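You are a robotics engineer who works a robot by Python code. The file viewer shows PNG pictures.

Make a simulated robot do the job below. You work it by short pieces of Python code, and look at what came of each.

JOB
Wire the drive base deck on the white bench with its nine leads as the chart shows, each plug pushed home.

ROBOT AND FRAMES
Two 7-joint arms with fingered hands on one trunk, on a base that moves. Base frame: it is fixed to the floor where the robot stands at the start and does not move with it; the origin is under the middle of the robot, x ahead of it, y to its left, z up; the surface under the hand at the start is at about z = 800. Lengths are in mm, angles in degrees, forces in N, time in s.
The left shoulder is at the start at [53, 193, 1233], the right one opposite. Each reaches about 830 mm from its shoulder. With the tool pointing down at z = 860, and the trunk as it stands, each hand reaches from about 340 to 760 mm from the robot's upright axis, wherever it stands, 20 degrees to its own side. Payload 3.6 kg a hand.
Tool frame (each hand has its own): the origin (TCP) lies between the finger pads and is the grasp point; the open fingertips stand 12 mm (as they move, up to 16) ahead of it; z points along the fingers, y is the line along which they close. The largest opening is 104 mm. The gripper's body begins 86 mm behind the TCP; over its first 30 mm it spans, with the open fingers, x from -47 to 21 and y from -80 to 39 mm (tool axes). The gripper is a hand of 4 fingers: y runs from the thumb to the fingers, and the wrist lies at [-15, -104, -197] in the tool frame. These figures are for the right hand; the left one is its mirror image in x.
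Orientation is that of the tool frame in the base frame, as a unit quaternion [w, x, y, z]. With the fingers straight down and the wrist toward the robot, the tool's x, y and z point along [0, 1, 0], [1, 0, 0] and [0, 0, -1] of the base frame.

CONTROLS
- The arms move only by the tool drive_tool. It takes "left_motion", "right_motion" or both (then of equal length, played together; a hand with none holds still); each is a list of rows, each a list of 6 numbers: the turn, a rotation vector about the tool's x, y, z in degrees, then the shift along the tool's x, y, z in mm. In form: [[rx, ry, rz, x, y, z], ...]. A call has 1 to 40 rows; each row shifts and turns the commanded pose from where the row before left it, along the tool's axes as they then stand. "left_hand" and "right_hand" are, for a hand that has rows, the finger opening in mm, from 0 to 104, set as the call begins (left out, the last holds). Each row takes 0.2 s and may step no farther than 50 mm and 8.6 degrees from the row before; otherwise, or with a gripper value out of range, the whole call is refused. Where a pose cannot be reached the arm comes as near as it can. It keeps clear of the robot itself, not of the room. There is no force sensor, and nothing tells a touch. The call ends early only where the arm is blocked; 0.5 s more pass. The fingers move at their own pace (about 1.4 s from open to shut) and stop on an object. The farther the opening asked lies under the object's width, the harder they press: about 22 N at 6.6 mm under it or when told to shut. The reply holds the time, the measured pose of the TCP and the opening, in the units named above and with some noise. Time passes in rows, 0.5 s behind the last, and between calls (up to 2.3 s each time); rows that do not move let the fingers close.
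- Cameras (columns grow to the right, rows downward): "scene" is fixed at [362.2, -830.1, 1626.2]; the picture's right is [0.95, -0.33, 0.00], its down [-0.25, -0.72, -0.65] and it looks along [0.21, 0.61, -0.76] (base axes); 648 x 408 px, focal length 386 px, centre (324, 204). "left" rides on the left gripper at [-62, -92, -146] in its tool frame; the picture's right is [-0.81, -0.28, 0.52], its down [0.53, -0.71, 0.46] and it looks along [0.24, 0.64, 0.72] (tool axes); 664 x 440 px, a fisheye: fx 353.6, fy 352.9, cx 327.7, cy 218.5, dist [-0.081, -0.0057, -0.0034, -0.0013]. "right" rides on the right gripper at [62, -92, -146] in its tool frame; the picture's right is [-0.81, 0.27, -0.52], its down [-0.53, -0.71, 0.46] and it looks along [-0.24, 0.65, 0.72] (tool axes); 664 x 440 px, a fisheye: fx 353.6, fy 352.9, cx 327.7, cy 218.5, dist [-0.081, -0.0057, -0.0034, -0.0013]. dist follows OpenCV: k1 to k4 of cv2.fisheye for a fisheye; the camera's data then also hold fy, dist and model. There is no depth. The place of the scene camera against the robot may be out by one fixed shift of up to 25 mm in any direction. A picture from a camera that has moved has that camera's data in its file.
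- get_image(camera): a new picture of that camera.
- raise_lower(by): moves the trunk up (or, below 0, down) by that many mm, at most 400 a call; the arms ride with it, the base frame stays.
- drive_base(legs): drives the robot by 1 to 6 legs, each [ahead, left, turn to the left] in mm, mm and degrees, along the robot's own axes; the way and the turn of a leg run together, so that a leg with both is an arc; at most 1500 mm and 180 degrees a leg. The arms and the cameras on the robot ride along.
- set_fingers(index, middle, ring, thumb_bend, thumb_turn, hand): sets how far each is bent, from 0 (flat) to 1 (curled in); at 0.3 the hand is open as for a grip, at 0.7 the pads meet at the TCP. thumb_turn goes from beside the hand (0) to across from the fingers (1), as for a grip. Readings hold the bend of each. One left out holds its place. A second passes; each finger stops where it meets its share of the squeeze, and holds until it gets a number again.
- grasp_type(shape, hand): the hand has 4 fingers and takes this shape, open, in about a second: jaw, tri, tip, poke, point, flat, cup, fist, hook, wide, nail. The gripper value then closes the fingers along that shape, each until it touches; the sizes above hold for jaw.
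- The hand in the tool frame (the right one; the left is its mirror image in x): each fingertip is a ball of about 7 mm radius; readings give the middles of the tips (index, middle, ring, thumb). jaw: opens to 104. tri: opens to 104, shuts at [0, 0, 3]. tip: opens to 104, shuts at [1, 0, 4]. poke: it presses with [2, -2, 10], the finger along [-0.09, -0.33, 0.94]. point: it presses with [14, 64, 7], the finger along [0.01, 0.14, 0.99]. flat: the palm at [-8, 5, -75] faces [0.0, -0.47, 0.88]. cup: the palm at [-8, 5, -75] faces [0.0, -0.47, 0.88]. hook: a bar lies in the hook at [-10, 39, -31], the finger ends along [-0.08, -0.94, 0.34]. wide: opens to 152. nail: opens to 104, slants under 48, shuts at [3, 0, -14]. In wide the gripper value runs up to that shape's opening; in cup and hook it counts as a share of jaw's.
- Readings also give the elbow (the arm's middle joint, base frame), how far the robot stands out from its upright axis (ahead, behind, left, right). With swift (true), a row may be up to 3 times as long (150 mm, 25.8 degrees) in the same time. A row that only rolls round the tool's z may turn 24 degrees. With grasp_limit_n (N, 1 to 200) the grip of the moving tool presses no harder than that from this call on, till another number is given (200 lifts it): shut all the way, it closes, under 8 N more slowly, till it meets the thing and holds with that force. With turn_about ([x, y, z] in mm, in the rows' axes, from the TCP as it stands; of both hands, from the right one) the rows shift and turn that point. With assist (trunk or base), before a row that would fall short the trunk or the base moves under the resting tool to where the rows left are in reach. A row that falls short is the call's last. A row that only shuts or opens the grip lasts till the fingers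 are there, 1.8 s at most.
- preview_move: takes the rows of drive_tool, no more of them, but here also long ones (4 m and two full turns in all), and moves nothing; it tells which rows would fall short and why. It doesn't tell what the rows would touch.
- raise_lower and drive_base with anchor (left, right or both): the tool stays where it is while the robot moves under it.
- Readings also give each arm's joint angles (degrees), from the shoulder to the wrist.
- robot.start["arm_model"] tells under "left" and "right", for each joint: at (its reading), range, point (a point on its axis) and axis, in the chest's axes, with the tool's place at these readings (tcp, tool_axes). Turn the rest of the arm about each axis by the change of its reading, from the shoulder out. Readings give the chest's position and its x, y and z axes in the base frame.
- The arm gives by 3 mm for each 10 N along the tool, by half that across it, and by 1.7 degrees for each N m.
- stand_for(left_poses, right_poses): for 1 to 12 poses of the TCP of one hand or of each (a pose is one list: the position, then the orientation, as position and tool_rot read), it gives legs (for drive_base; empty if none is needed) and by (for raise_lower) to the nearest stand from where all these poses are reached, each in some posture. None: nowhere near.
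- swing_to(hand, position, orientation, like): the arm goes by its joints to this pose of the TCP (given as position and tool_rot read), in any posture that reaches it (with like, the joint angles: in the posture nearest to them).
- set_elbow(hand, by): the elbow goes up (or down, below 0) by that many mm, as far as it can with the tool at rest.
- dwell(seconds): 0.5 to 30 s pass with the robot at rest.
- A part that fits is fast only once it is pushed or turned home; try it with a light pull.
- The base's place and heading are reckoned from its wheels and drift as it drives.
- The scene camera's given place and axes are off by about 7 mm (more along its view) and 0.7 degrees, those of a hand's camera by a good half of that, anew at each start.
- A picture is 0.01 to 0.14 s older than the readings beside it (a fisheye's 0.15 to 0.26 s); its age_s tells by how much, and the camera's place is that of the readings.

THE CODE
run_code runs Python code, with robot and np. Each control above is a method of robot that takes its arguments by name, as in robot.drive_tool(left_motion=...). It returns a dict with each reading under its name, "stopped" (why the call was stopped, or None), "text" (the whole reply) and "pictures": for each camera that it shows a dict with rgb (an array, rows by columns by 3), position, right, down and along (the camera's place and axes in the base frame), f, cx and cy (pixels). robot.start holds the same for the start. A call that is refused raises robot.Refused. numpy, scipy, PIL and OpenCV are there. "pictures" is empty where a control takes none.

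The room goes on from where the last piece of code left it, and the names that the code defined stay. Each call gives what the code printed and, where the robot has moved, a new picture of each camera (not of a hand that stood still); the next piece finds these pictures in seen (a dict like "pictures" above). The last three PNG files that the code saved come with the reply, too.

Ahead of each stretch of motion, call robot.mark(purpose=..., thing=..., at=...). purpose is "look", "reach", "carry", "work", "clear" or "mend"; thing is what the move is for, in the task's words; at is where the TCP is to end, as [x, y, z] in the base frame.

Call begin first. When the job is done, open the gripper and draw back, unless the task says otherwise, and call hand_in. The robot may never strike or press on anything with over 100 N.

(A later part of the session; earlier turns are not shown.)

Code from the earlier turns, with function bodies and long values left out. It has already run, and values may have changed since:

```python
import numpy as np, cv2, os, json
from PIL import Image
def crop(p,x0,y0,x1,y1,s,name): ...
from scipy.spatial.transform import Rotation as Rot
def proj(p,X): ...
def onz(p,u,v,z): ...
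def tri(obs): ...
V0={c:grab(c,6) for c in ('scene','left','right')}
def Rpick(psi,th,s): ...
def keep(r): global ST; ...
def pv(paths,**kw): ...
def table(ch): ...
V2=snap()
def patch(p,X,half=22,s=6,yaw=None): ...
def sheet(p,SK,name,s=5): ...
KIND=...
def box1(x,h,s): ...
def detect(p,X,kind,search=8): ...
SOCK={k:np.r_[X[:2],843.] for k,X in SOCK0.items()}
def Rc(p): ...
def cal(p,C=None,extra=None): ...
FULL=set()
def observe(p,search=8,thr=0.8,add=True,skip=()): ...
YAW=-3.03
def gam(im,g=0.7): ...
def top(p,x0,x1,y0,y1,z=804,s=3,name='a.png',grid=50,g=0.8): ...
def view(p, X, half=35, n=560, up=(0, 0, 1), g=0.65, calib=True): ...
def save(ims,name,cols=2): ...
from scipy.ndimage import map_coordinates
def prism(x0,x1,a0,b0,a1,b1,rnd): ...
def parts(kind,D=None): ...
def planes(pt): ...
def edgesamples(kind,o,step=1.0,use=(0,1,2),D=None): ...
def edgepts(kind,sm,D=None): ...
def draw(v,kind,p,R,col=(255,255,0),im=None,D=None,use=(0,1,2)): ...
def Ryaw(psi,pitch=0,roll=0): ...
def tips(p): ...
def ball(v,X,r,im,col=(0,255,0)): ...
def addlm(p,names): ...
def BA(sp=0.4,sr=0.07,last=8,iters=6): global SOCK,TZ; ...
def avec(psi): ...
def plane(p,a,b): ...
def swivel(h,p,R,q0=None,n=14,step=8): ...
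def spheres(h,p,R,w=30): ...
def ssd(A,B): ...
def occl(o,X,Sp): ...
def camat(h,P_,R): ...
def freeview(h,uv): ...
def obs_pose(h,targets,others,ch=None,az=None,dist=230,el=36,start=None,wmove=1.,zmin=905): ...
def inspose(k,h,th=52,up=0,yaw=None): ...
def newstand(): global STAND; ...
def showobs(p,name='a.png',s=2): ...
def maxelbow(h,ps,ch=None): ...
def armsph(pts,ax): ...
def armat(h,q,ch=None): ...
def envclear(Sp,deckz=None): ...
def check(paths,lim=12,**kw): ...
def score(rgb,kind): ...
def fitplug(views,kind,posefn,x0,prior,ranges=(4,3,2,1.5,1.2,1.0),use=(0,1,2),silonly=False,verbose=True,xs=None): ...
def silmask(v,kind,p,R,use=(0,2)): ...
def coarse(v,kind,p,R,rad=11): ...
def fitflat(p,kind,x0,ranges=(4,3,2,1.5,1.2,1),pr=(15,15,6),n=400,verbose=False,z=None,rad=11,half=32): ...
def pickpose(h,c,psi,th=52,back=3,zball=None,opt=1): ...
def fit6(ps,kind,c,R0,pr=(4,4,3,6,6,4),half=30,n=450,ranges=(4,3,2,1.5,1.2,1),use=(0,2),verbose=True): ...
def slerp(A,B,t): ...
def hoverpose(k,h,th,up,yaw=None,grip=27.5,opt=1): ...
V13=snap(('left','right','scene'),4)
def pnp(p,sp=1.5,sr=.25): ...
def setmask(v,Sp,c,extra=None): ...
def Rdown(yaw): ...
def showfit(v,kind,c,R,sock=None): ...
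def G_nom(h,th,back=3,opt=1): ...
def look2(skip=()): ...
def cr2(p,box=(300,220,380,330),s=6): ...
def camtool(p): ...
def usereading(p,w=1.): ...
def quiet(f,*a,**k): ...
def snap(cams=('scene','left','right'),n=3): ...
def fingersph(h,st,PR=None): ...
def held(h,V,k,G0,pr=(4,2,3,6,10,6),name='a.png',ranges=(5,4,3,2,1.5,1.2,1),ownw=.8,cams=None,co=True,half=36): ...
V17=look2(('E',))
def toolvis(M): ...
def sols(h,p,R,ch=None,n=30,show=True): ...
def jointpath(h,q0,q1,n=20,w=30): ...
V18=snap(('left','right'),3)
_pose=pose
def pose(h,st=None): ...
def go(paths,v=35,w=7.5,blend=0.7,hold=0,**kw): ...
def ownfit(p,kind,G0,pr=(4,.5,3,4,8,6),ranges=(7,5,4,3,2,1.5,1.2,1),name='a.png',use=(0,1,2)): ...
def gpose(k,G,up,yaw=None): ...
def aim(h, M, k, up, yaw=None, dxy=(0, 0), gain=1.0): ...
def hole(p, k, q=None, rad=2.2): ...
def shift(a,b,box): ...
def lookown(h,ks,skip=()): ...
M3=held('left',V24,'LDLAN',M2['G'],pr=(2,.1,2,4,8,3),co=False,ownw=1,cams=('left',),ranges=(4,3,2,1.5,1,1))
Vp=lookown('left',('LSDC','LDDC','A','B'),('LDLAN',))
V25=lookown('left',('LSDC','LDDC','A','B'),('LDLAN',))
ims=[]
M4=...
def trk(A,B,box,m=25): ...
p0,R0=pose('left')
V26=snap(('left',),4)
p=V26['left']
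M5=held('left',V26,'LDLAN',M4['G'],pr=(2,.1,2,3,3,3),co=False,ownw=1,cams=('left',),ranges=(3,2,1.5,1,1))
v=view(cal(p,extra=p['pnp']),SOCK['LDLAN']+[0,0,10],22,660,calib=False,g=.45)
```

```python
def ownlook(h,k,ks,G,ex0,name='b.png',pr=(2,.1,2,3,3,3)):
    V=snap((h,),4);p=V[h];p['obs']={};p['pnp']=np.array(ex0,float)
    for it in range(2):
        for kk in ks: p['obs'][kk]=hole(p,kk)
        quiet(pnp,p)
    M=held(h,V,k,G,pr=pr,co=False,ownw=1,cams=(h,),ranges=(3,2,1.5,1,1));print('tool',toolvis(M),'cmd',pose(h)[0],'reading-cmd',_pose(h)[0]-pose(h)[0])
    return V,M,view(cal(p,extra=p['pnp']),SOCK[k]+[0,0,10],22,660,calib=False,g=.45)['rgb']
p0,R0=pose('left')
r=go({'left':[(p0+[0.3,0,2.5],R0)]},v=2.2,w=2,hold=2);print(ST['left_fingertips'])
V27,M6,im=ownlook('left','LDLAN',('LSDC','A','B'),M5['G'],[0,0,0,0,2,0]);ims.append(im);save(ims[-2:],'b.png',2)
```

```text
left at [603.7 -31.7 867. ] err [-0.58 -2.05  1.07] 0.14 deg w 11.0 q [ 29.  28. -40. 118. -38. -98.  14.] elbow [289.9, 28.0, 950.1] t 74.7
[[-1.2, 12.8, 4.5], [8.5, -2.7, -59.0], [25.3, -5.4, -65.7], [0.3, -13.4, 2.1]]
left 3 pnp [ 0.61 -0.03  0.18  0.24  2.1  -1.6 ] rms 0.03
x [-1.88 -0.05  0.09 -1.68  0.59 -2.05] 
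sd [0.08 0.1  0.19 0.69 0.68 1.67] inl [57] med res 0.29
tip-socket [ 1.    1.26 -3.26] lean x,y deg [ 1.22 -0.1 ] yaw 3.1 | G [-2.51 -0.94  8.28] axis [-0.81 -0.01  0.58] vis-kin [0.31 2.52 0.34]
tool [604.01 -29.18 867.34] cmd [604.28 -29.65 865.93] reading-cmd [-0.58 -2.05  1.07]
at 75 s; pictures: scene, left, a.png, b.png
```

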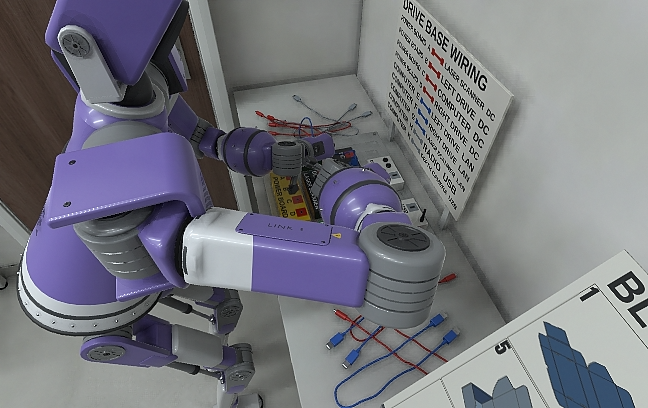

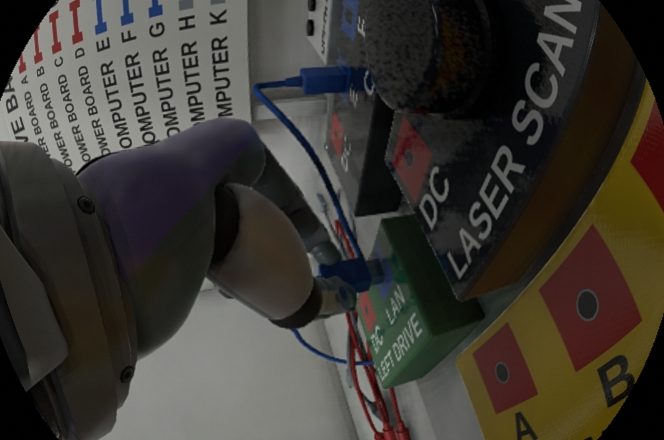

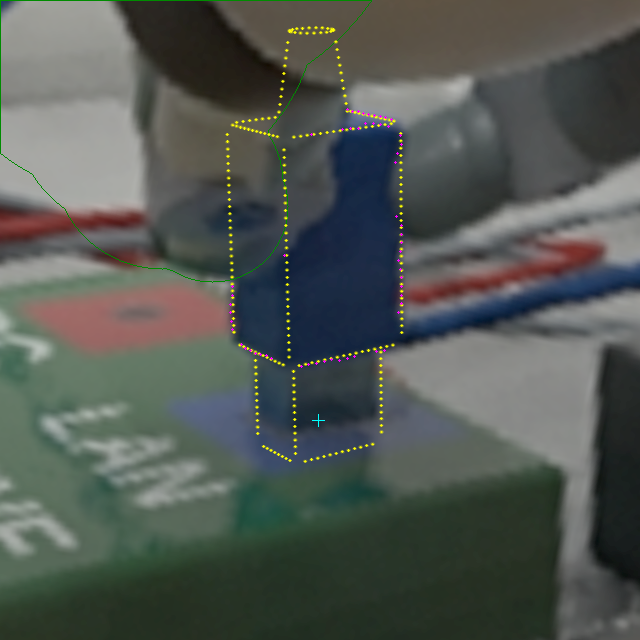

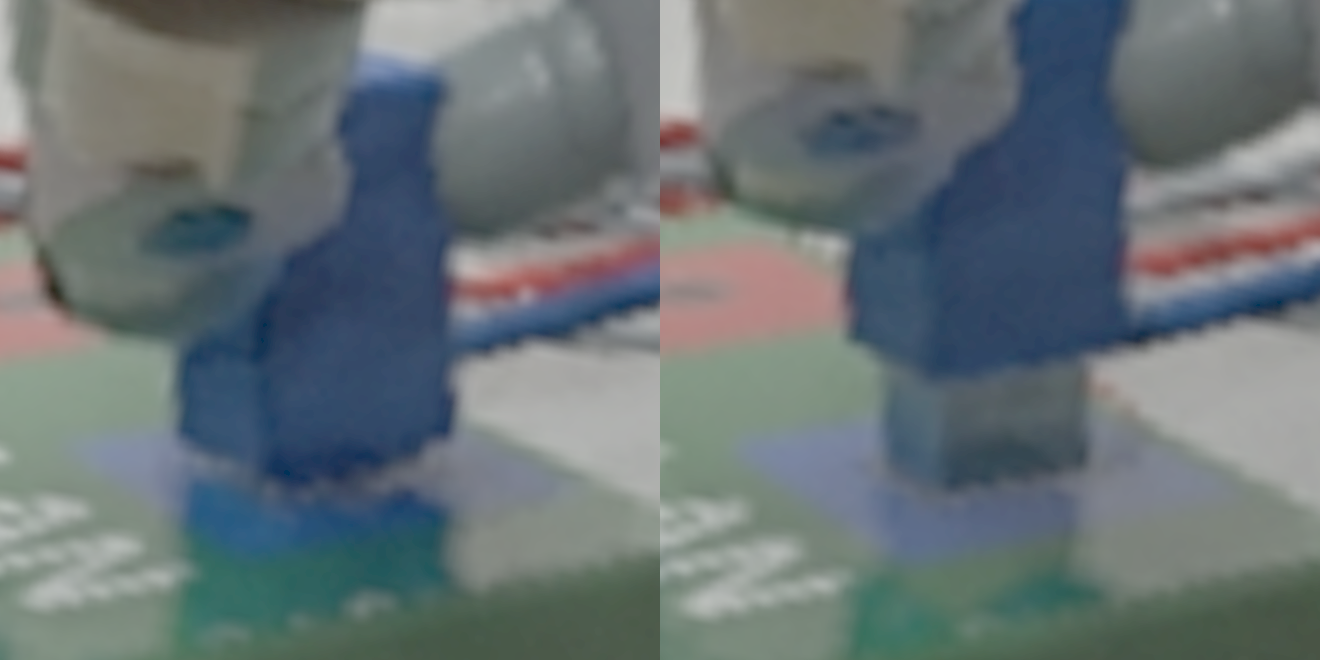

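```python
robot.mark(purpose='mend',thing='blue LAN plug into LEFT DRIVE LAN',at=[604.3,-29.7,858.6])
p0,R0=pose('left');zh=858.6
r=go({'left':[(np.r_[p0[:2],zh-5.5],R0)]},v=3,w=2,hold=1)
V28,M7,im1=ownlook('left','LDLAN',('LSDC','A','B'),M6['G'],[0,0,0,0,2,0])
r=go({'left':[(np.r_[p0[:2],zh+2.5],R0)]},v=3.5,w=2,hold=2)
V29,M8,im2=ownlook('left','LDLAN',('LSDC','A','B'),M6['G'],[0,0,0,0,2,0]);save([im1,im2],'b.png',2)
```

```text
left at [605.2 -31.9 856.3] err [ 0.92 -2.25  3.2 ] 0.45 deg w 10.9 q [ 29.  28. -40. 116. -38. -97.  16.] elbow [286.6, 22.9, 946.7] t 76.4
left 3 pnp [ 0.46  0.08  0.18  0.31  1.55 -0.41] rms 0.02
x [ 2.08 -0.01 -0.75 -1.6  -0.07  1.2 ] 
sd [0.14 0.1  0.19 1.17 1.86 1.58] inl [38] med res 0.27
tip-socket [  0.88   1.11 -15.09] lean x,y deg [-0.2  -0.19] yaw 1.9 | G [-3.76 -0.99 10.1 ] axis [-0.82 -0.04  0.58] vis-kin [-0.76  1.87  1.29]
tool [604.44 -30.03 857.59] cmd [604.28 -29.65 853.1 ] reading-cmd [ 0.92 -2.25  3.2 ]
left at [604.3 -30.3 859.8] err [ 0.02 -0.65 -1.3 ] 0.17 deg w 10.9 q [ 29.  28. -40. 117. -38. -98.  15.] elbow [285.1, 25.6, 951.0] t 77.9
left 3 pnp [ 0.91 -0.05  0.21  0.03  1.24 -1.34] rms 0.03
x [ 0.83 -0.01  0.57  0.77  0.02 -1.23] 
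sd [0.09 0.1  0.18 0.79 0.81 2.38] inl [39] med res 0.29
tip-socket [  0.43   1.85 -10.57] lean x,y deg [1.84 0.1 ] yaw 4.4 | G [-3.52 -0.94  8.3 ] axis [-0.81  0.    0.58] vis-kin [-1.11  2.17  1.04]
tool [603.19 -28.13 860.84] cmd [604.28 -29.65 861.1 ] reading-cmd [ 0.02 -0.65 -1.3 ]
at 78 s; pictures: scene, left, a.png, b.png
```

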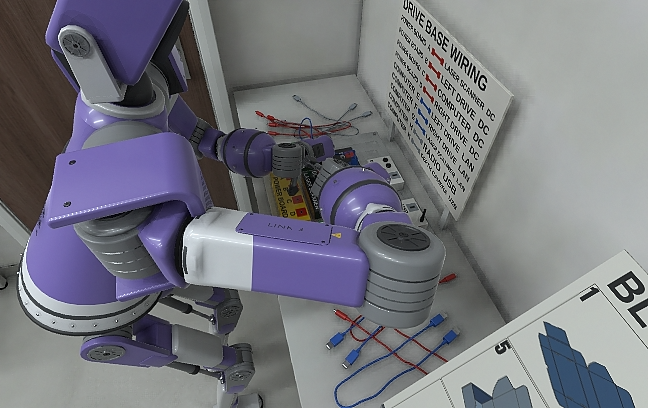

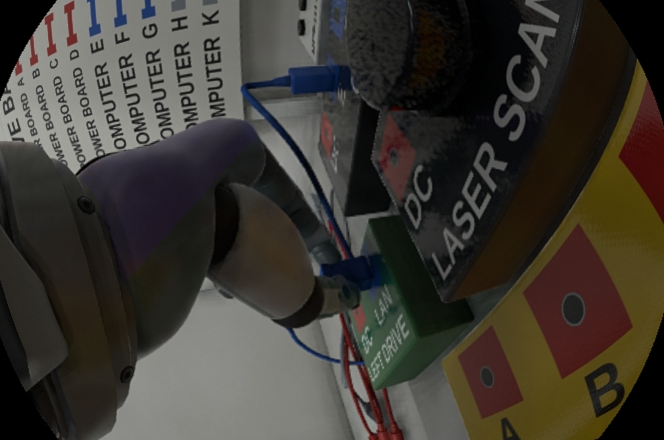

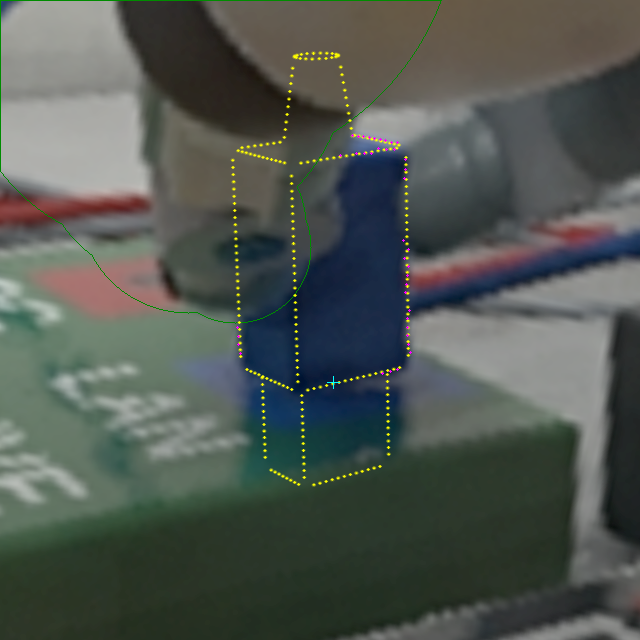

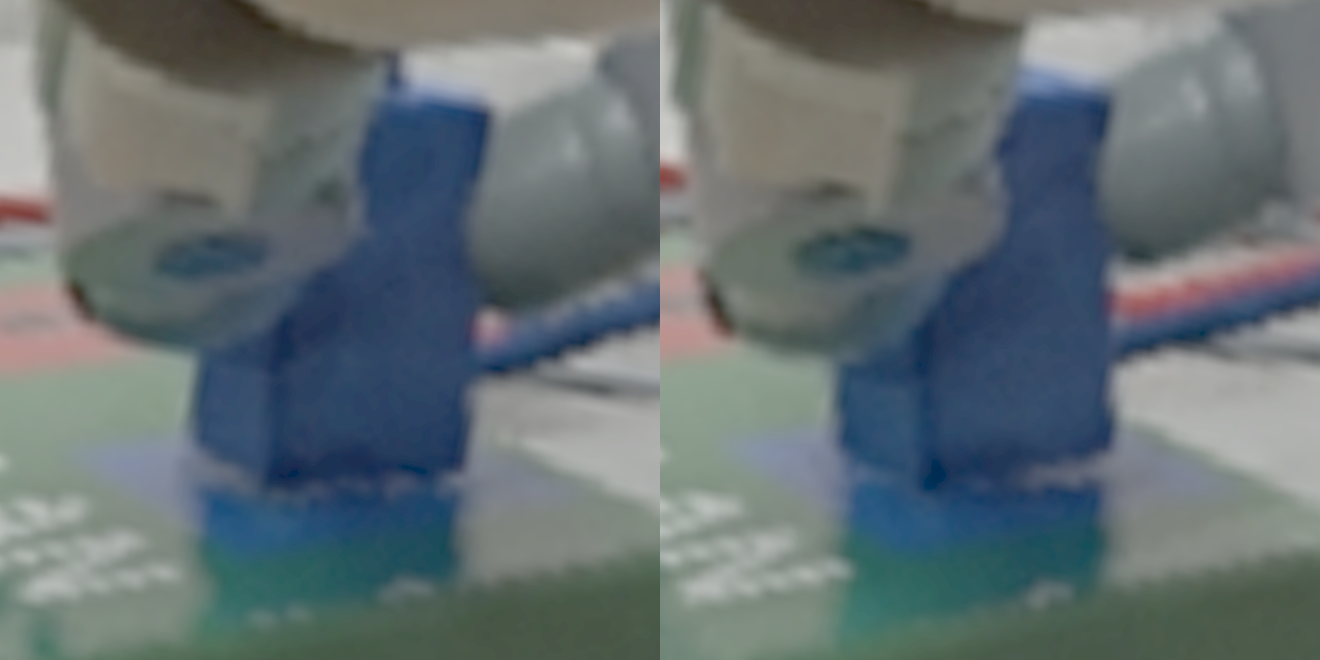

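```python
FULL.add('LDLAN')
p0,R0=pose('left')
robot.mark(purpose='clear',thing='blue LAN plug in LEFT DRIVE LAN',at=(p0-30*R0[:,2]+[0,0,70]).tolist())
r=go({'left':[(p0-[0,0,2],R0)]},v=3,hold=0,left_hand=30)
p0,R0=pose('left')
wp={'left':[(p0-28*R0[:,2]+[0,0,6],R0),(p0+[0,-10,95],R0),([575,120,955],Rpick(112,50,-1))]}
if check(wp,v=28):
    robot.mark(purpose='reach',thing='red DC lead, first plug',at=[575,120,955]);r=go(wp,v=28,hold=1)
```

```text
left at [605.  -32.4 858.9] err [ 0.72 -2.75 -0.2 ] 0.14 deg w 30.8 q [ 29.  28. -40. 117. -38. -97.  15.] elbow [291.0, 26.4, 947.0] t 79.7
left max err 0.0 q end [  30.   36.  -12.  125.  -23. -112.    7.] elbow [297.  75. 979.] wrist [ 531.  -50. 1093.]
  clear {'left': 254, 'door': 108, 'back': 243, 'chart': 200, 'poster': 488, 'bench': 49, 'deck': 5} q6 max 112 worst elbow y 176
rows 12 between arms 29
left at [574.9 118.4 956.6] err [-0.1 -1.6  1.6] 0.53 deg w 30.8 q [  28.   15.    1.  124.  -39. -101.  -14.] elbow [296.0, -23.8, 935.6] t 82.4
at 82 s; pictures: scene, left
```

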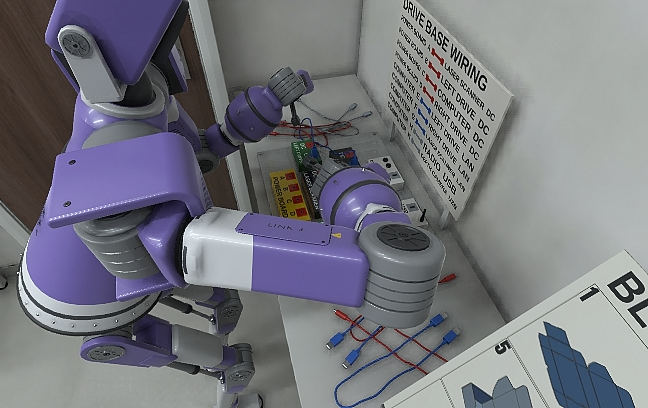

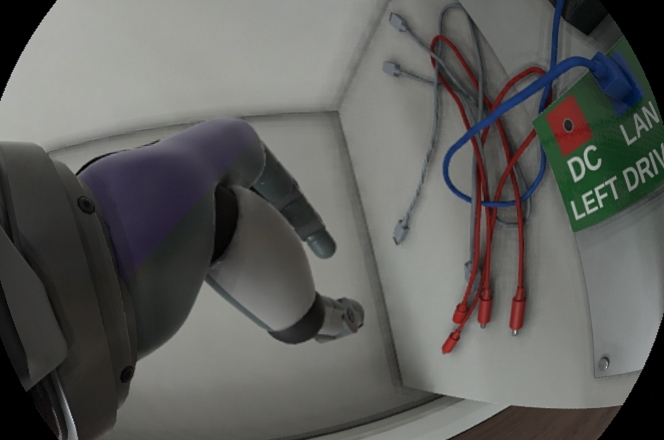

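```python
V30=snap(n=4)
top(V30['left'],420,900,40,420,804,2.8,'a.png')
top(V30['scene'],420,900,-50,420,804,2,'b.png')
save([view(V30['right'],SOCK[k]+[0,0,18],30,450) for k in('E','LDLAN')],'c.png')
```

```text
at 82 s; pictures: a.png, b.png, c.png
```

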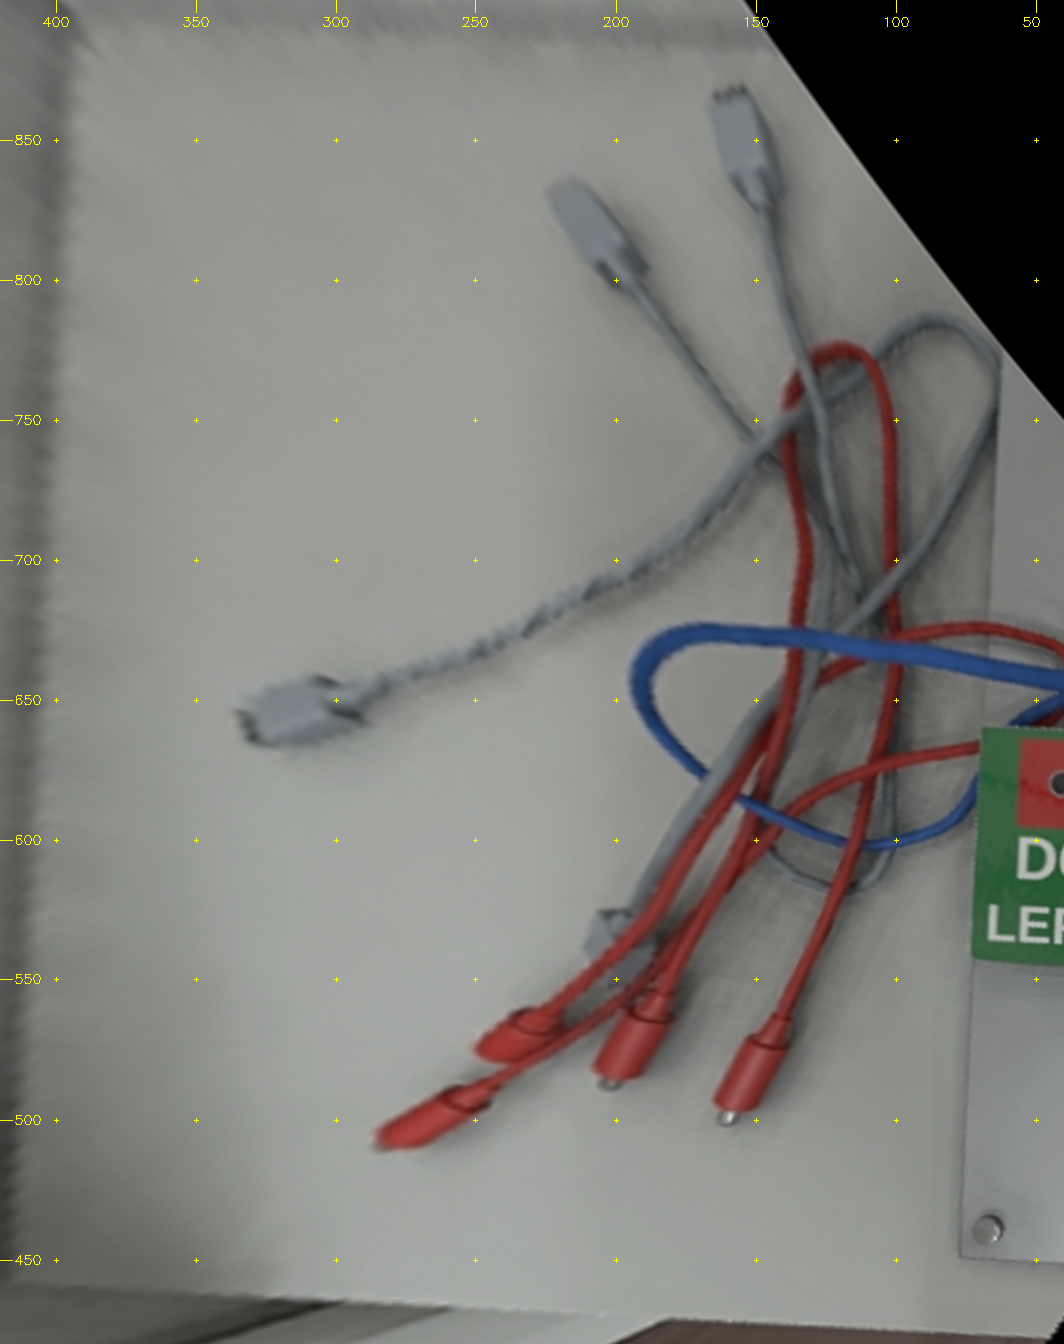

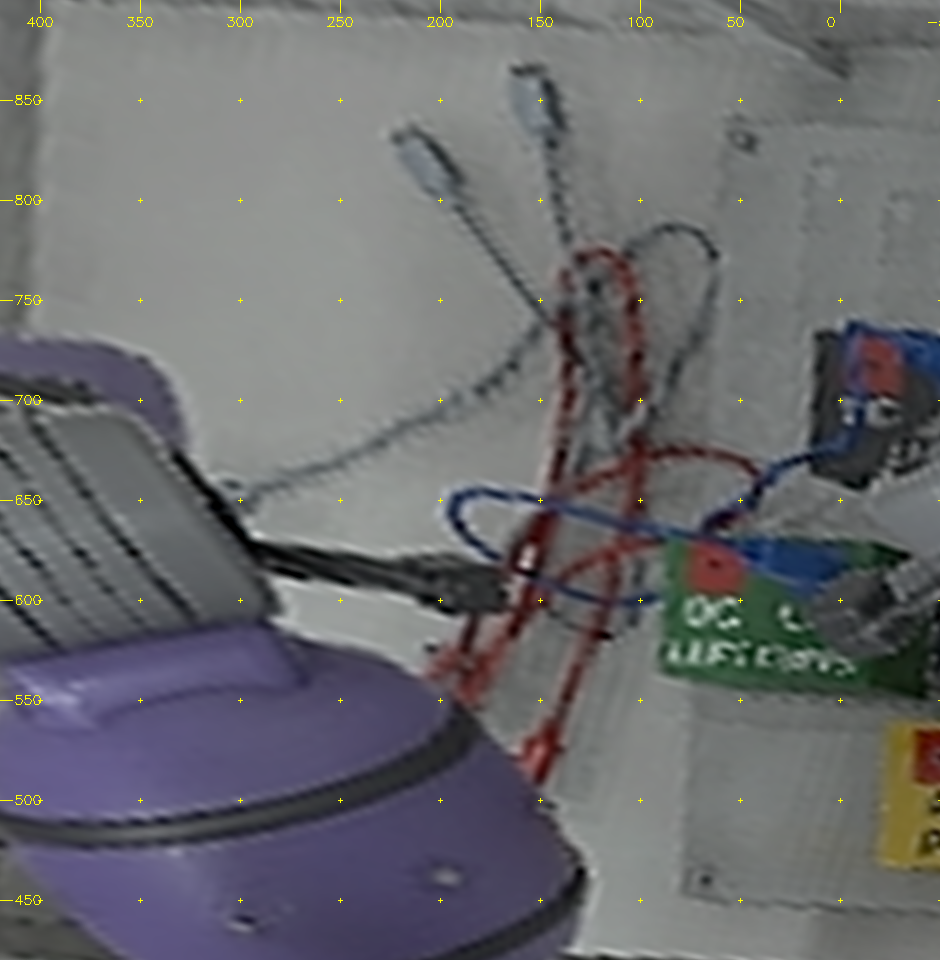

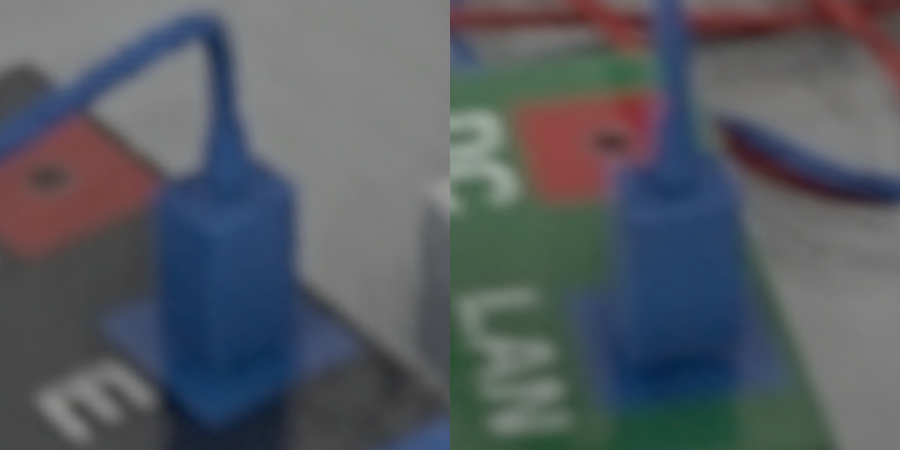

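```python
EX=avec(YAW);EY=np.cross([0,0,1],EX)
def deckview(p,z,s=2.6,name='a.png'):
    q=cal(p,extra=p.get('ex'));o=SOCK['E'].copy();o[2]=z
    us=np.arange(170,-270,-1/s);vs_=np.arange(190,-310,-1/s);W=o+us[:,None,None]*EX+vs_[None,:,None]*EY
    uv=proj(q,W).astype(np.float32);im=gam(cv2.remap(np.ascontiguousarray(q['rgb']),uv[...,0],uv[...,1],cv2.INTER_CUBIC))
    for u in range(-250,171,50):
        cv2.putText(im,str(u),(2,int((170-u)*s)),0,.45,(255,255,0),1)
        for v in range(-300,191,50): cv2.drawMarker(im,(int((190-v)*s),int((170-u)*s)),(255,255,0),cv2.MARKER_CROSS,6,1)
    for v in range(-300,191,50): cv2.putText(im,str(v),(int((190-v)*s)-12,14),0,.45,(255,255,0),1)
    Image.fromarray(im).save(name)
deckview(V0['right'],SOCK['E'][2])
print(tri([(cal(V2['left']),569.5,63),(cal(V2['right']),246.5,139)]),tri([(cal(V2['left']),572,91),(cal(V2['right']),236,161)]))
ims=[];PLG={}
for k,x0 in dict(R4b=(515,150,157),R4a=(527,192,150),R3b=(500,268,118),R3a=(530,236,125)).items():
    x,im,c=fitflat(V30['left'],'DC',x0,rad=5);c,Rp,vs,i2=fit6([V30['left']],'DC',c,Ryaw(x[2]),pr=(5,5,1.5,6,8,.01),n=400,verbose=False);print(k,x,c,Rot.from_matrix(Rp).as_euler('ZYX',degrees=True));ims+=i2;PLG[k]=(c,Rp)
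save(ims,'b.png',4)
```

```text
(array([ 782.08, -341.27,  883.86]), [[0.1, 0.1], [0.1, -0.1]]) (array([ 784.46, -342.83,  836.74]), [[-0.4, -0.8], [-0.5, 0.6]])
R4b [517.19 148.7  151.08] [517.13 150.43 805.36] [150.27   1.52  -0.  ]
R4a [526.75 190.78 147.93] [528.04 191.41 805.94] [141.99   5.96  -0.  ]
R3b [501.68 259.32 121.01] [501.38 261.85 805.54] [121.1    0.05  -0.  ]
R3a [533.36 228.53 129.4 ] [532.15 229.66 806.24] [124.24   7.67  -0.  ]
at 82 s; pictures: a.png, b.png
```

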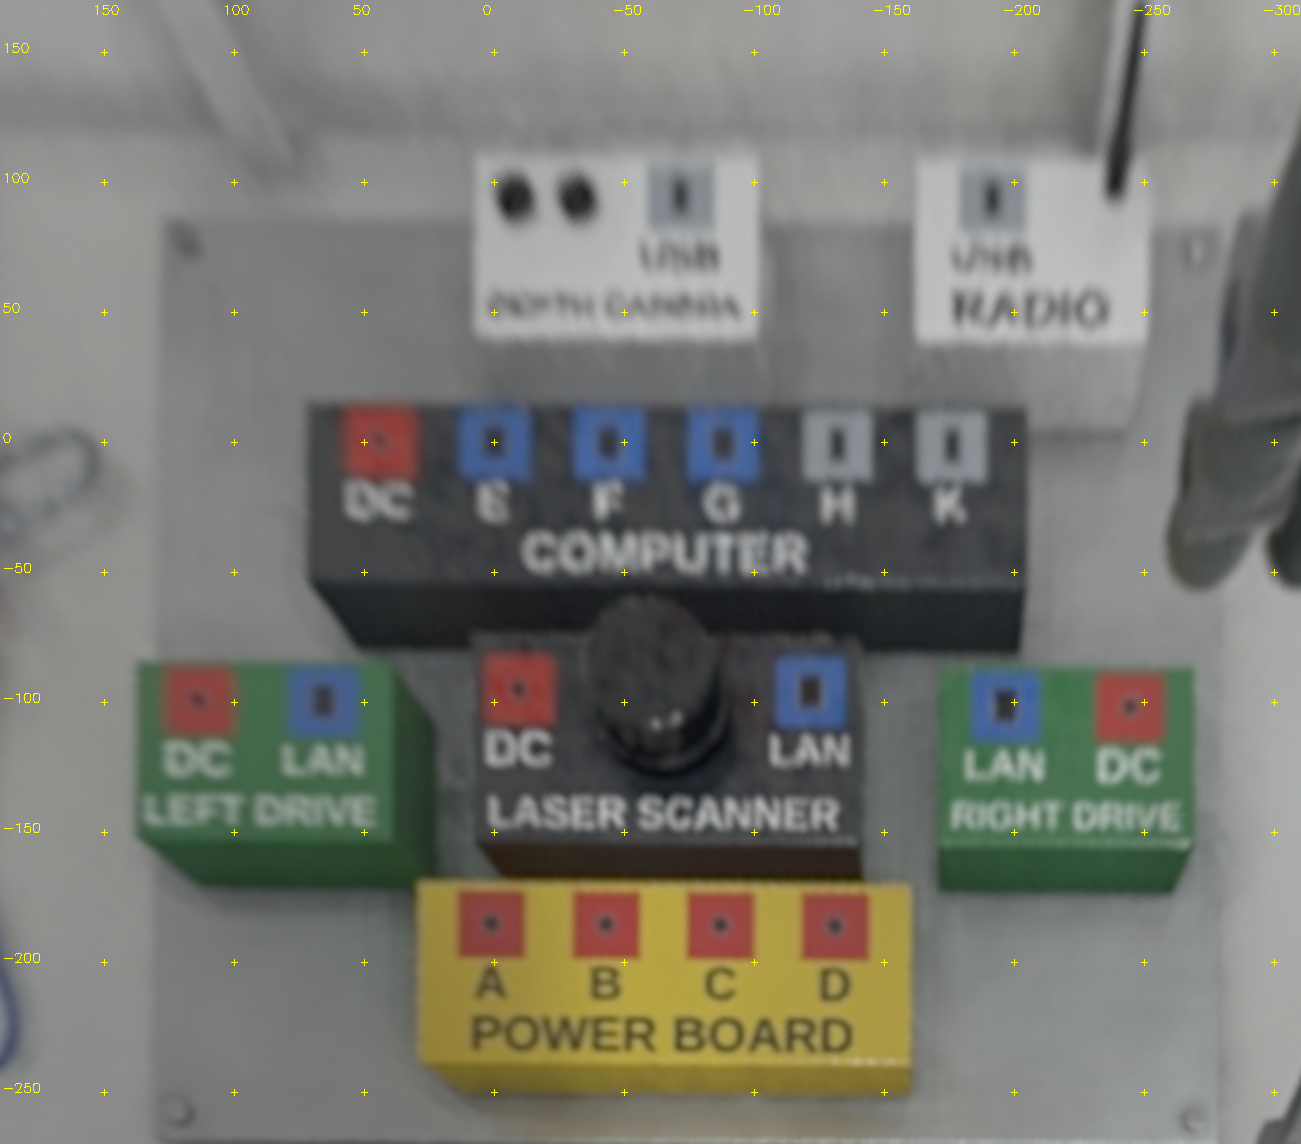

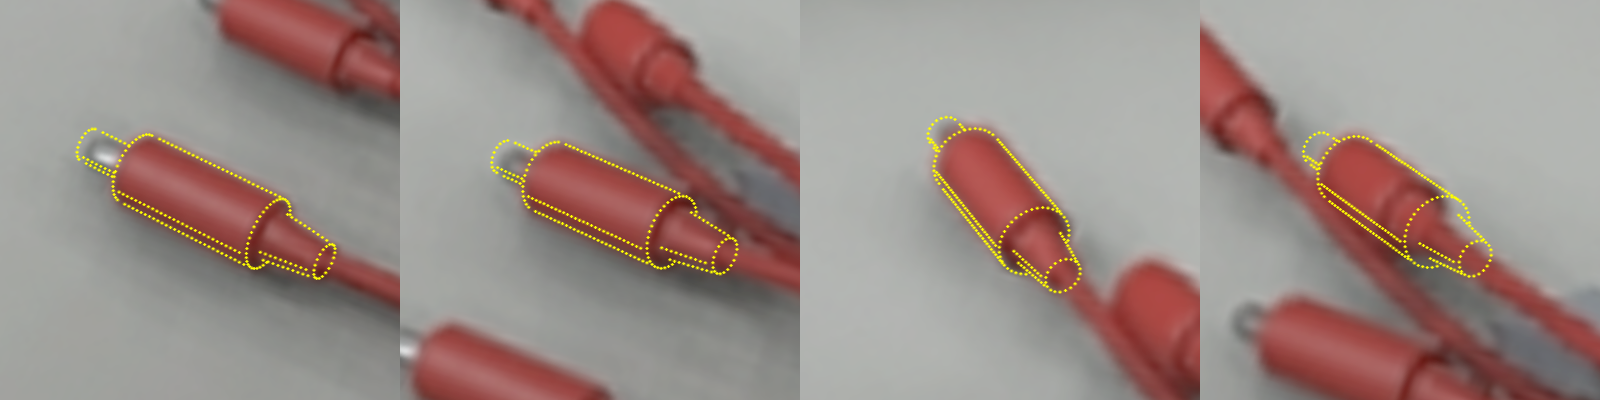

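```python
MOD=[(-54,15,-205,72),(40,110,-102,8),(38,110,-252,-162),(-153,-84,38,138),(-154,-74,-141,9),(-155,-87,-269,-171),(-239,-169,-160,30)]
def deckclear(Sp,skip=(),detail=False):
    d=Sp[:,:3]-SOCK['E'];u=d@EX;v=d@EY;z=d[:,2];r=Sp[:,3];o={}
    o['mod']=np.min([np.linalg.norm([np.maximum(np.maximum(a-u,u-b),0),np.maximum(np.maximum(c-v,v-e),0),np.maximum(z,0)],axis=0)-r for a,b,c,e in MOD],0)
    cyl=lambda a,b,rr,h:np.hypot(np.maximum(np.hypot(u-a,v-b)-rr,0),np.maximum(z-h,0))-r
    o['turret']=cyl(-102,-66,26,27);o['ant']=cyl(96,-238,4,47)
    for k in FULL:
        if k not in skip: q=SOCK[k]-SOCK['E'];o[k]=np.minimum(cyl(q@EX,q@EY,9 if KIND[k]!='DC' else 6,26),cyl(q@EX,q@EY,4,50))
    k=min(o,key=lambda k:o[k].min());return (round(float(o[k].min())),k,int(o[k].argmin())) if detail else round(float(o[k].min()))
_env=envclear
def envclear(Sp,deckz=None,skip=()):
    d=_env(Sp,deckz)
    if deckz is None: d['deck']=deckclear(Sp,SKIP)
    return d
SKIP=set()
def rate(c,psi,hs=('left',),ths={1:(52,45,38),2:(43,)}):
    for h in hs:
        for opt in ths:
            for th in ths[opt]:
                pk=pickpose(h,c,psi,th=th,opt=opt);Sp=spheres(h,*pk,22);o=sols(h,*pk,n=14,show=False);b=max(o,key=lambda x:min(x[0],x[3])) if o else None
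                e=_env(Sp);e.pop('deck');e.pop('bench')
                print(' ',h,opt,th,'deck',deckclear(Sp,detail=True),'env',min(e.values()),(('m %.0f'%b[0],b[1].round().tolist(),'arm clear',b[3]) if b else 'no ik'))
for k,(x,y,psi) in dict(R4b=(517,150,150),R4a=(528,191,143),R3b=(501,261,121),R3a=(530,233,125),G1a=(647,310,103),G2a=(818,208,35),G2b=(848,153,12)).items():
    print(k);rate([x,y,0],psi)
```

```text
R4b
  left 1 52 deck (-20, 'LDLAN', 13) env 189 ('m 14', [31.0, 6.0, 9.0, 89.0, -57.0, -101.0, 21.0], 'arm clear', 13)
  left 1 45 deck (-15, 'LDLAN', 13) env 189 ('m 22', [31.0, -1.0, 18.0, 95.0, -59.0, -93.0, 17.0], 'arm clear', 19)
  left 1 38 deck (-9, 'LDLAN', 13) env 187 ('m 19', [27.0, 4.0, 16.0, 100.0, -49.0, -96.0, 21.0], 'arm clear', 31)
  left 2 43 deck (26, 'mod', 9) env 143 no ik
R4a
  left 1 52 deck (-8, 'mod', 13) env 164 ('m 21', [30.0, 11.0, 10.0, 89.0, -51.0, -94.0, 18.0], 'arm clear', 25)
  left 1 45 deck (12, 'mod', 13) env 164 ('m 20', [27.0, 15.0, 9.0, 94.0, -42.0, -95.0, 21.0], 'arm clear', 44)
  left 1 38 deck (24, 'LDLAN', 13) env 162 ('m 28', [27.0, 6.0, 21.0, 99.0, -44.0, -87.0, 14.0], 'arm clear', 41)
  left 2 43 deck (59, 'mod', 9) env 142 no ik
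R3b
  left 1 52 deck (33, 'mod', 13) env 95 ('m 41', [11.0, 21.0, 16.0, 102.0, -34.0, -74.0, 8.0], 'arm clear', 61)
  left 1 45 deck (46, 'mod', 13) env 95 ('m 39', [8.0, 27.0, 15.0, 105.0, -23.0, -76.0, 14.0], 'arm clear', 80)
  left 1 38 deck (63, 'mod', 13) env 95 ('m 37', [1.0, 44.0, 8.0, 107.0, -6.0, -77.0, 32.0], 'arm clear', 68)
  left 2 43 deck (115, 'mod', 9) env 95 ('m 11', [84.0, 44.0, -106.0, 32.0, 89.0, -104.0, -145.0], 'arm clear', 122)
R3a
  left 1 52 deck (-6, 'mod', 13) env 136 ('m 31', [18.0, 24.0, 5.0, 98.0, -35.0, -84.0, 16.0], 'arm clear', 60)
  left 1 45 deck (14, 'mod', 13) env 136 ('m 36', [18.0, 18.0, 15.0, 101.0, -32.0, -79.0, 9.0], 'arm clear', 65)
  left 1 38 deck (33, 'mod', 13) env 136 ('m 35', [83.0, 75.0, -106.0, 104.0, 21.0, -80.0, 82.0], 'arm clear', 71)
  left 2 43 deck (87, 'mod', 9) env 135 no ik
G1a
  left 1 52 deck (58, 'mod', 13) env 90 ('m 58', [30.0, 41.0, -7.0, 76.0, -17.0, -57.0, 13.0], 'arm clear', 81)
  left 1 45 deck (70, 'mod', 13) env 90 ('m 60', [29.0, 39.0, 1.0, 77.0, -9.0, -55.0, 6.0], 'arm clear', 88)
  left 1 38 deck (85, 'mod', 13) env 89 ('m 61', [29.0, 46.0, -3.0, 78.0, 3.0, -54.0, 9.0], 'arm clear', 68)
  left 2 43 deck (163, 'mod', 9) env 71 no ik
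G2a
  left 1 52 deck (125, 'mod', 13) env 73 ('m 41', [64.0, 51.0, -58.0, 43.0, -28.0, 19.0, 30.0], 'arm clear', 105)
  left 1 45 deck (132, 'mod', 13) env 73 ('m 36', [58.0, 30.0, 14.0, 38.0, -114.0, 48.0, 54.0], 'arm clear', 100)
  left 1 38 deck (142, 'mod', 13) env 71 ('m 24', [75.0, 23.0, 64.0, 26.0, 14.0, -59.0, -137.0], 'arm clear', 119)
  left 2 43 deck (73, 'mod', 12) env 33 no ik
G2b
  left 1 52 deck (138, 'mod', 9) env 47 no ik
  left 1 45 deck (144, 'mod', 9) env 47 no ik
  left 1 38 deck (150, 'mod', 9) env 46 no ik
  left 2 43 deck (60, 'mod', 12) env 26 ('m 21', [70.0, 31.0, -56.0, 44.0, -1.0, -62.0, 151.0], 'arm clear', 33)
at 82 s; pictures: none, as the robot has not moved
```

```python
ims=[]
for V in (V13,V17,V18):
    P_,R=camtool(V['left']);v=view(cal(V['right'],extra=V['right'].get('pnp')),P_+R@[15,5,-35],60,620,calib=False,g=.55);im=v['rgb'].copy()
    for s in spheres('left',P_,R,V['left']['st']['left_gripper_width'])[6:9]: ball(v,s[:3],s[3],im)
    for f in V['left']['st']['left_fingertips']: ball(v,P_+R@np.array(f),7,im,(255,255,0))
    ims.append(im);V['vv']=v
save(ims,'a.png',3)
```

```text
at 82 s; pictures: a.png
```

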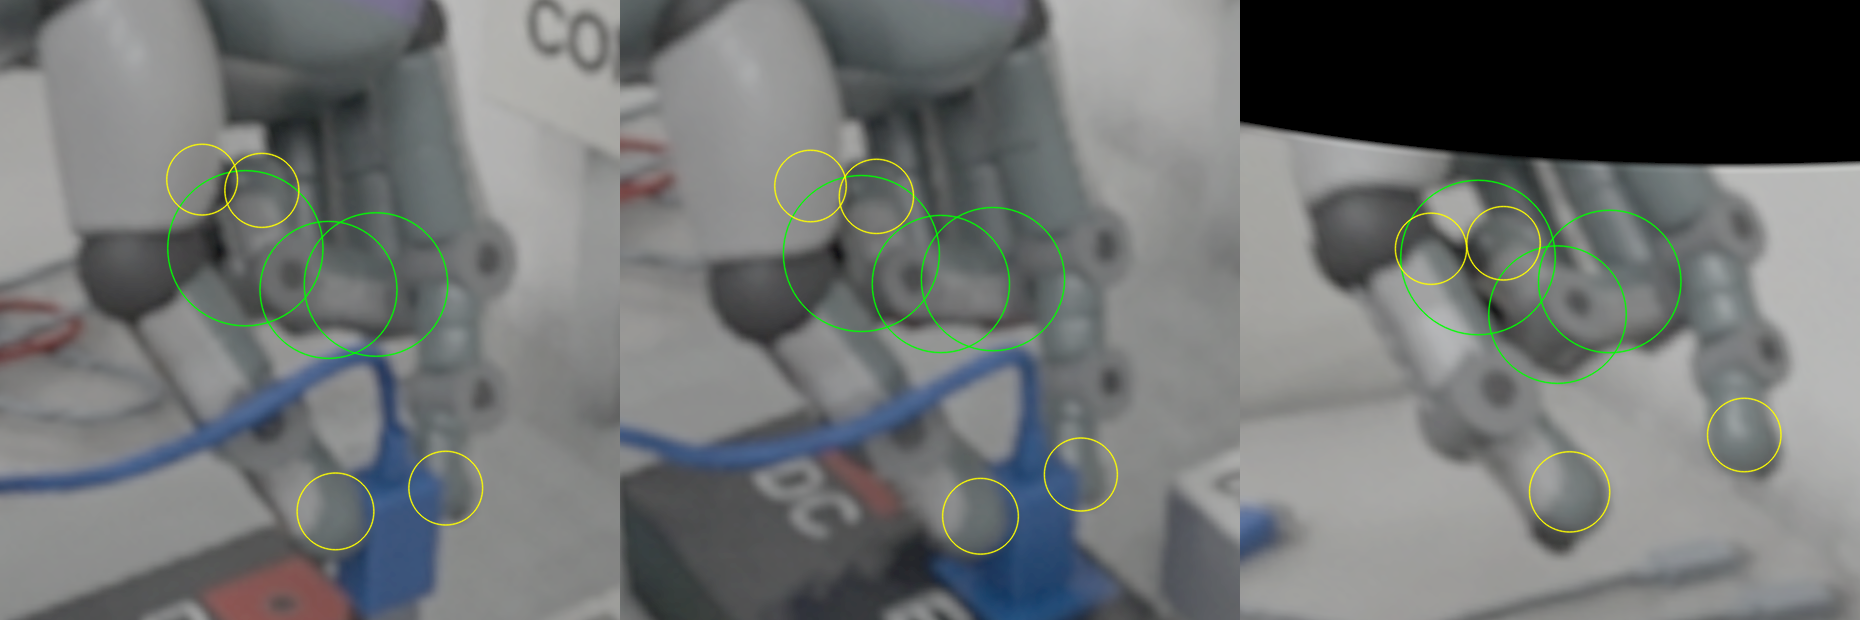

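```python
def cable3d(p1,pts,p2,kind,zr=(800,930)):
    q1=cal(p1,extra=p1.get('pnp'));q2=cal(p2,extra=p2.get('pnp'));s=cv2.GaussianBlur(score(gam(p2['rgb'],.65),kind),(0,0),.8)
    for u in pts:
        zs=np.arange(*zr,.5);X=np.array([onz(q1,*u,z) for z in zs]);uv=proj(q2,X);val=map_coordinates(s,[uv[:,1],uv[:,0]],order=1)
        pk=[i for i in range(1,len(zs)-1) if val[i]>12 and val[i]>=val[max(0,i-6):i+7].max()];print(u,[X[i].round().tolist() for i in pk])
cable3d(V30['left'],[(582,62),(560,70),(540,83),(520,96),(500,109),(480,125),(460,143),(446,175)],V30['right'],'LAN')
crop(gam(V30['right']['rgb']),0,40,260,260,4.5,'a.png')
for k,ths in(('R4b',(36,33,30)),('R4a',(38,34))):
    c,Rp=PLG[k];psi=Rot.from_matrix(Rp).as_euler('ZYX',degrees=True)[0];print(k);rate(c,psi,ths={1:ths})
    for th in ths: print('   cam',spheres('left',*pickpose('left',c,psi,th=th))[13].round())
```

```text
(582, 62) [[603.0, -22.0, 886.0]]
(560, 70) [[634.0, 8.0, 838.0], [603.0, -14.0, 896.0]]
(540, 83) [[654.0, 41.0, 810.0], [605.0, -2.0, 896.0]]
(520, 96) [[608.0, 11.0, 895.0]]
(500, 109) [[613.0, 27.0, 892.0], [599.0, 10.0, 916.0]]
(480, 125) [[620.0, 51.0, 884.0], [606.0, 32.0, 906.0]]
(460, 143) [[620.0, 68.0, 886.0]]
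(446, 175) [[653.0, 177.0, 815.0], [625.0, 117.0, 864.0]]
R4b
  left 1 36 deck (-5, 'LDLAN', 13) env 185 ('m 12', [34.0, -11.0, 32.0, 102.0, -60.0, -81.0, 11.0], 'arm clear', 33)
  left 1 33 deck (2, 'LDLAN', 13) env 183 ('m 18', [25.0, 7.0, 15.0, 104.0, -42.0, -97.0, 25.0], 'arm clear', 43)
  left 1 30 deck (10, 'LDLAN', 13) env 181 ('m 23', [26.0, 2.0, 21.0, 106.0, -44.0, -92.0, 21.0], 'arm clear', 42)
   cam [596.  -6. 897.  23.]
   cam [592.  -4. 905.  23.]
   cam [587.  -1. 912.  23.]
R4a
  left 1 38 deck (24, 'LDLAN', 13) env 162 ('m 21', [30.0, -2.0, 28.0, 100.0, -50.0, -80.0, 7.0], 'arm clear', 33)
  left 1 34 deck (31, 'LDLAN', 13) env 159 ('m 24', [28.0, 1.0, 27.0, 102.0, -44.0, -82.0, 9.0], 'arm clear', 42)
   cam [586.  23. 892.  23.]
   cam [581.  27. 902.  23.]
at 82 s; pictures: a.png
```

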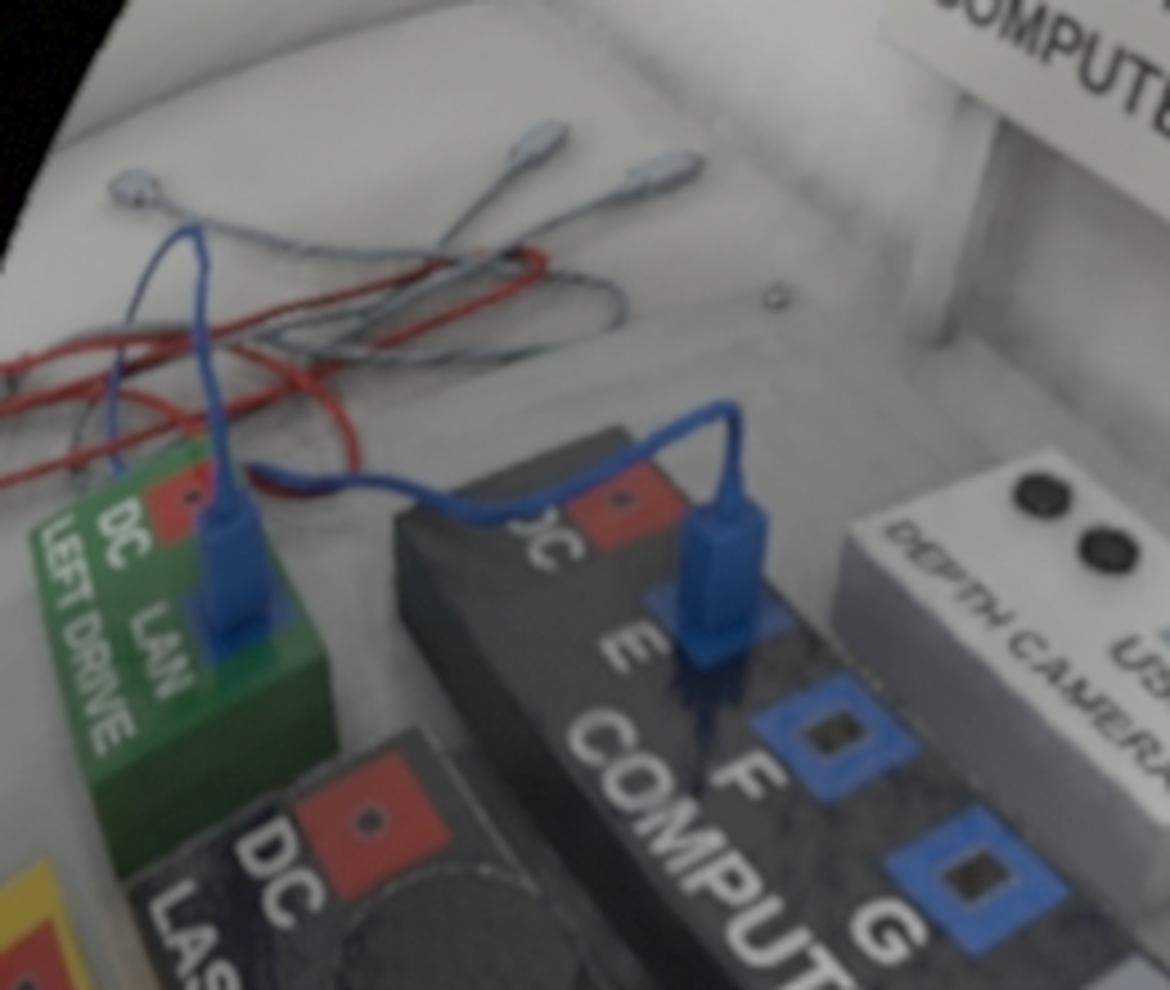

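```python
import inspect, time
V=snap()
for c in V: Image.fromarray(gam(V[c]['rgb'],.8)).resize((int(V[c]['rgb'].shape[1]*1.8),int(V[c]['rgb'].shape[0]*1.8)),Image.LANCZOS).save(c+'.png')
```

```text
at 82 s; pictures: scene.png, left.png, right.png
```

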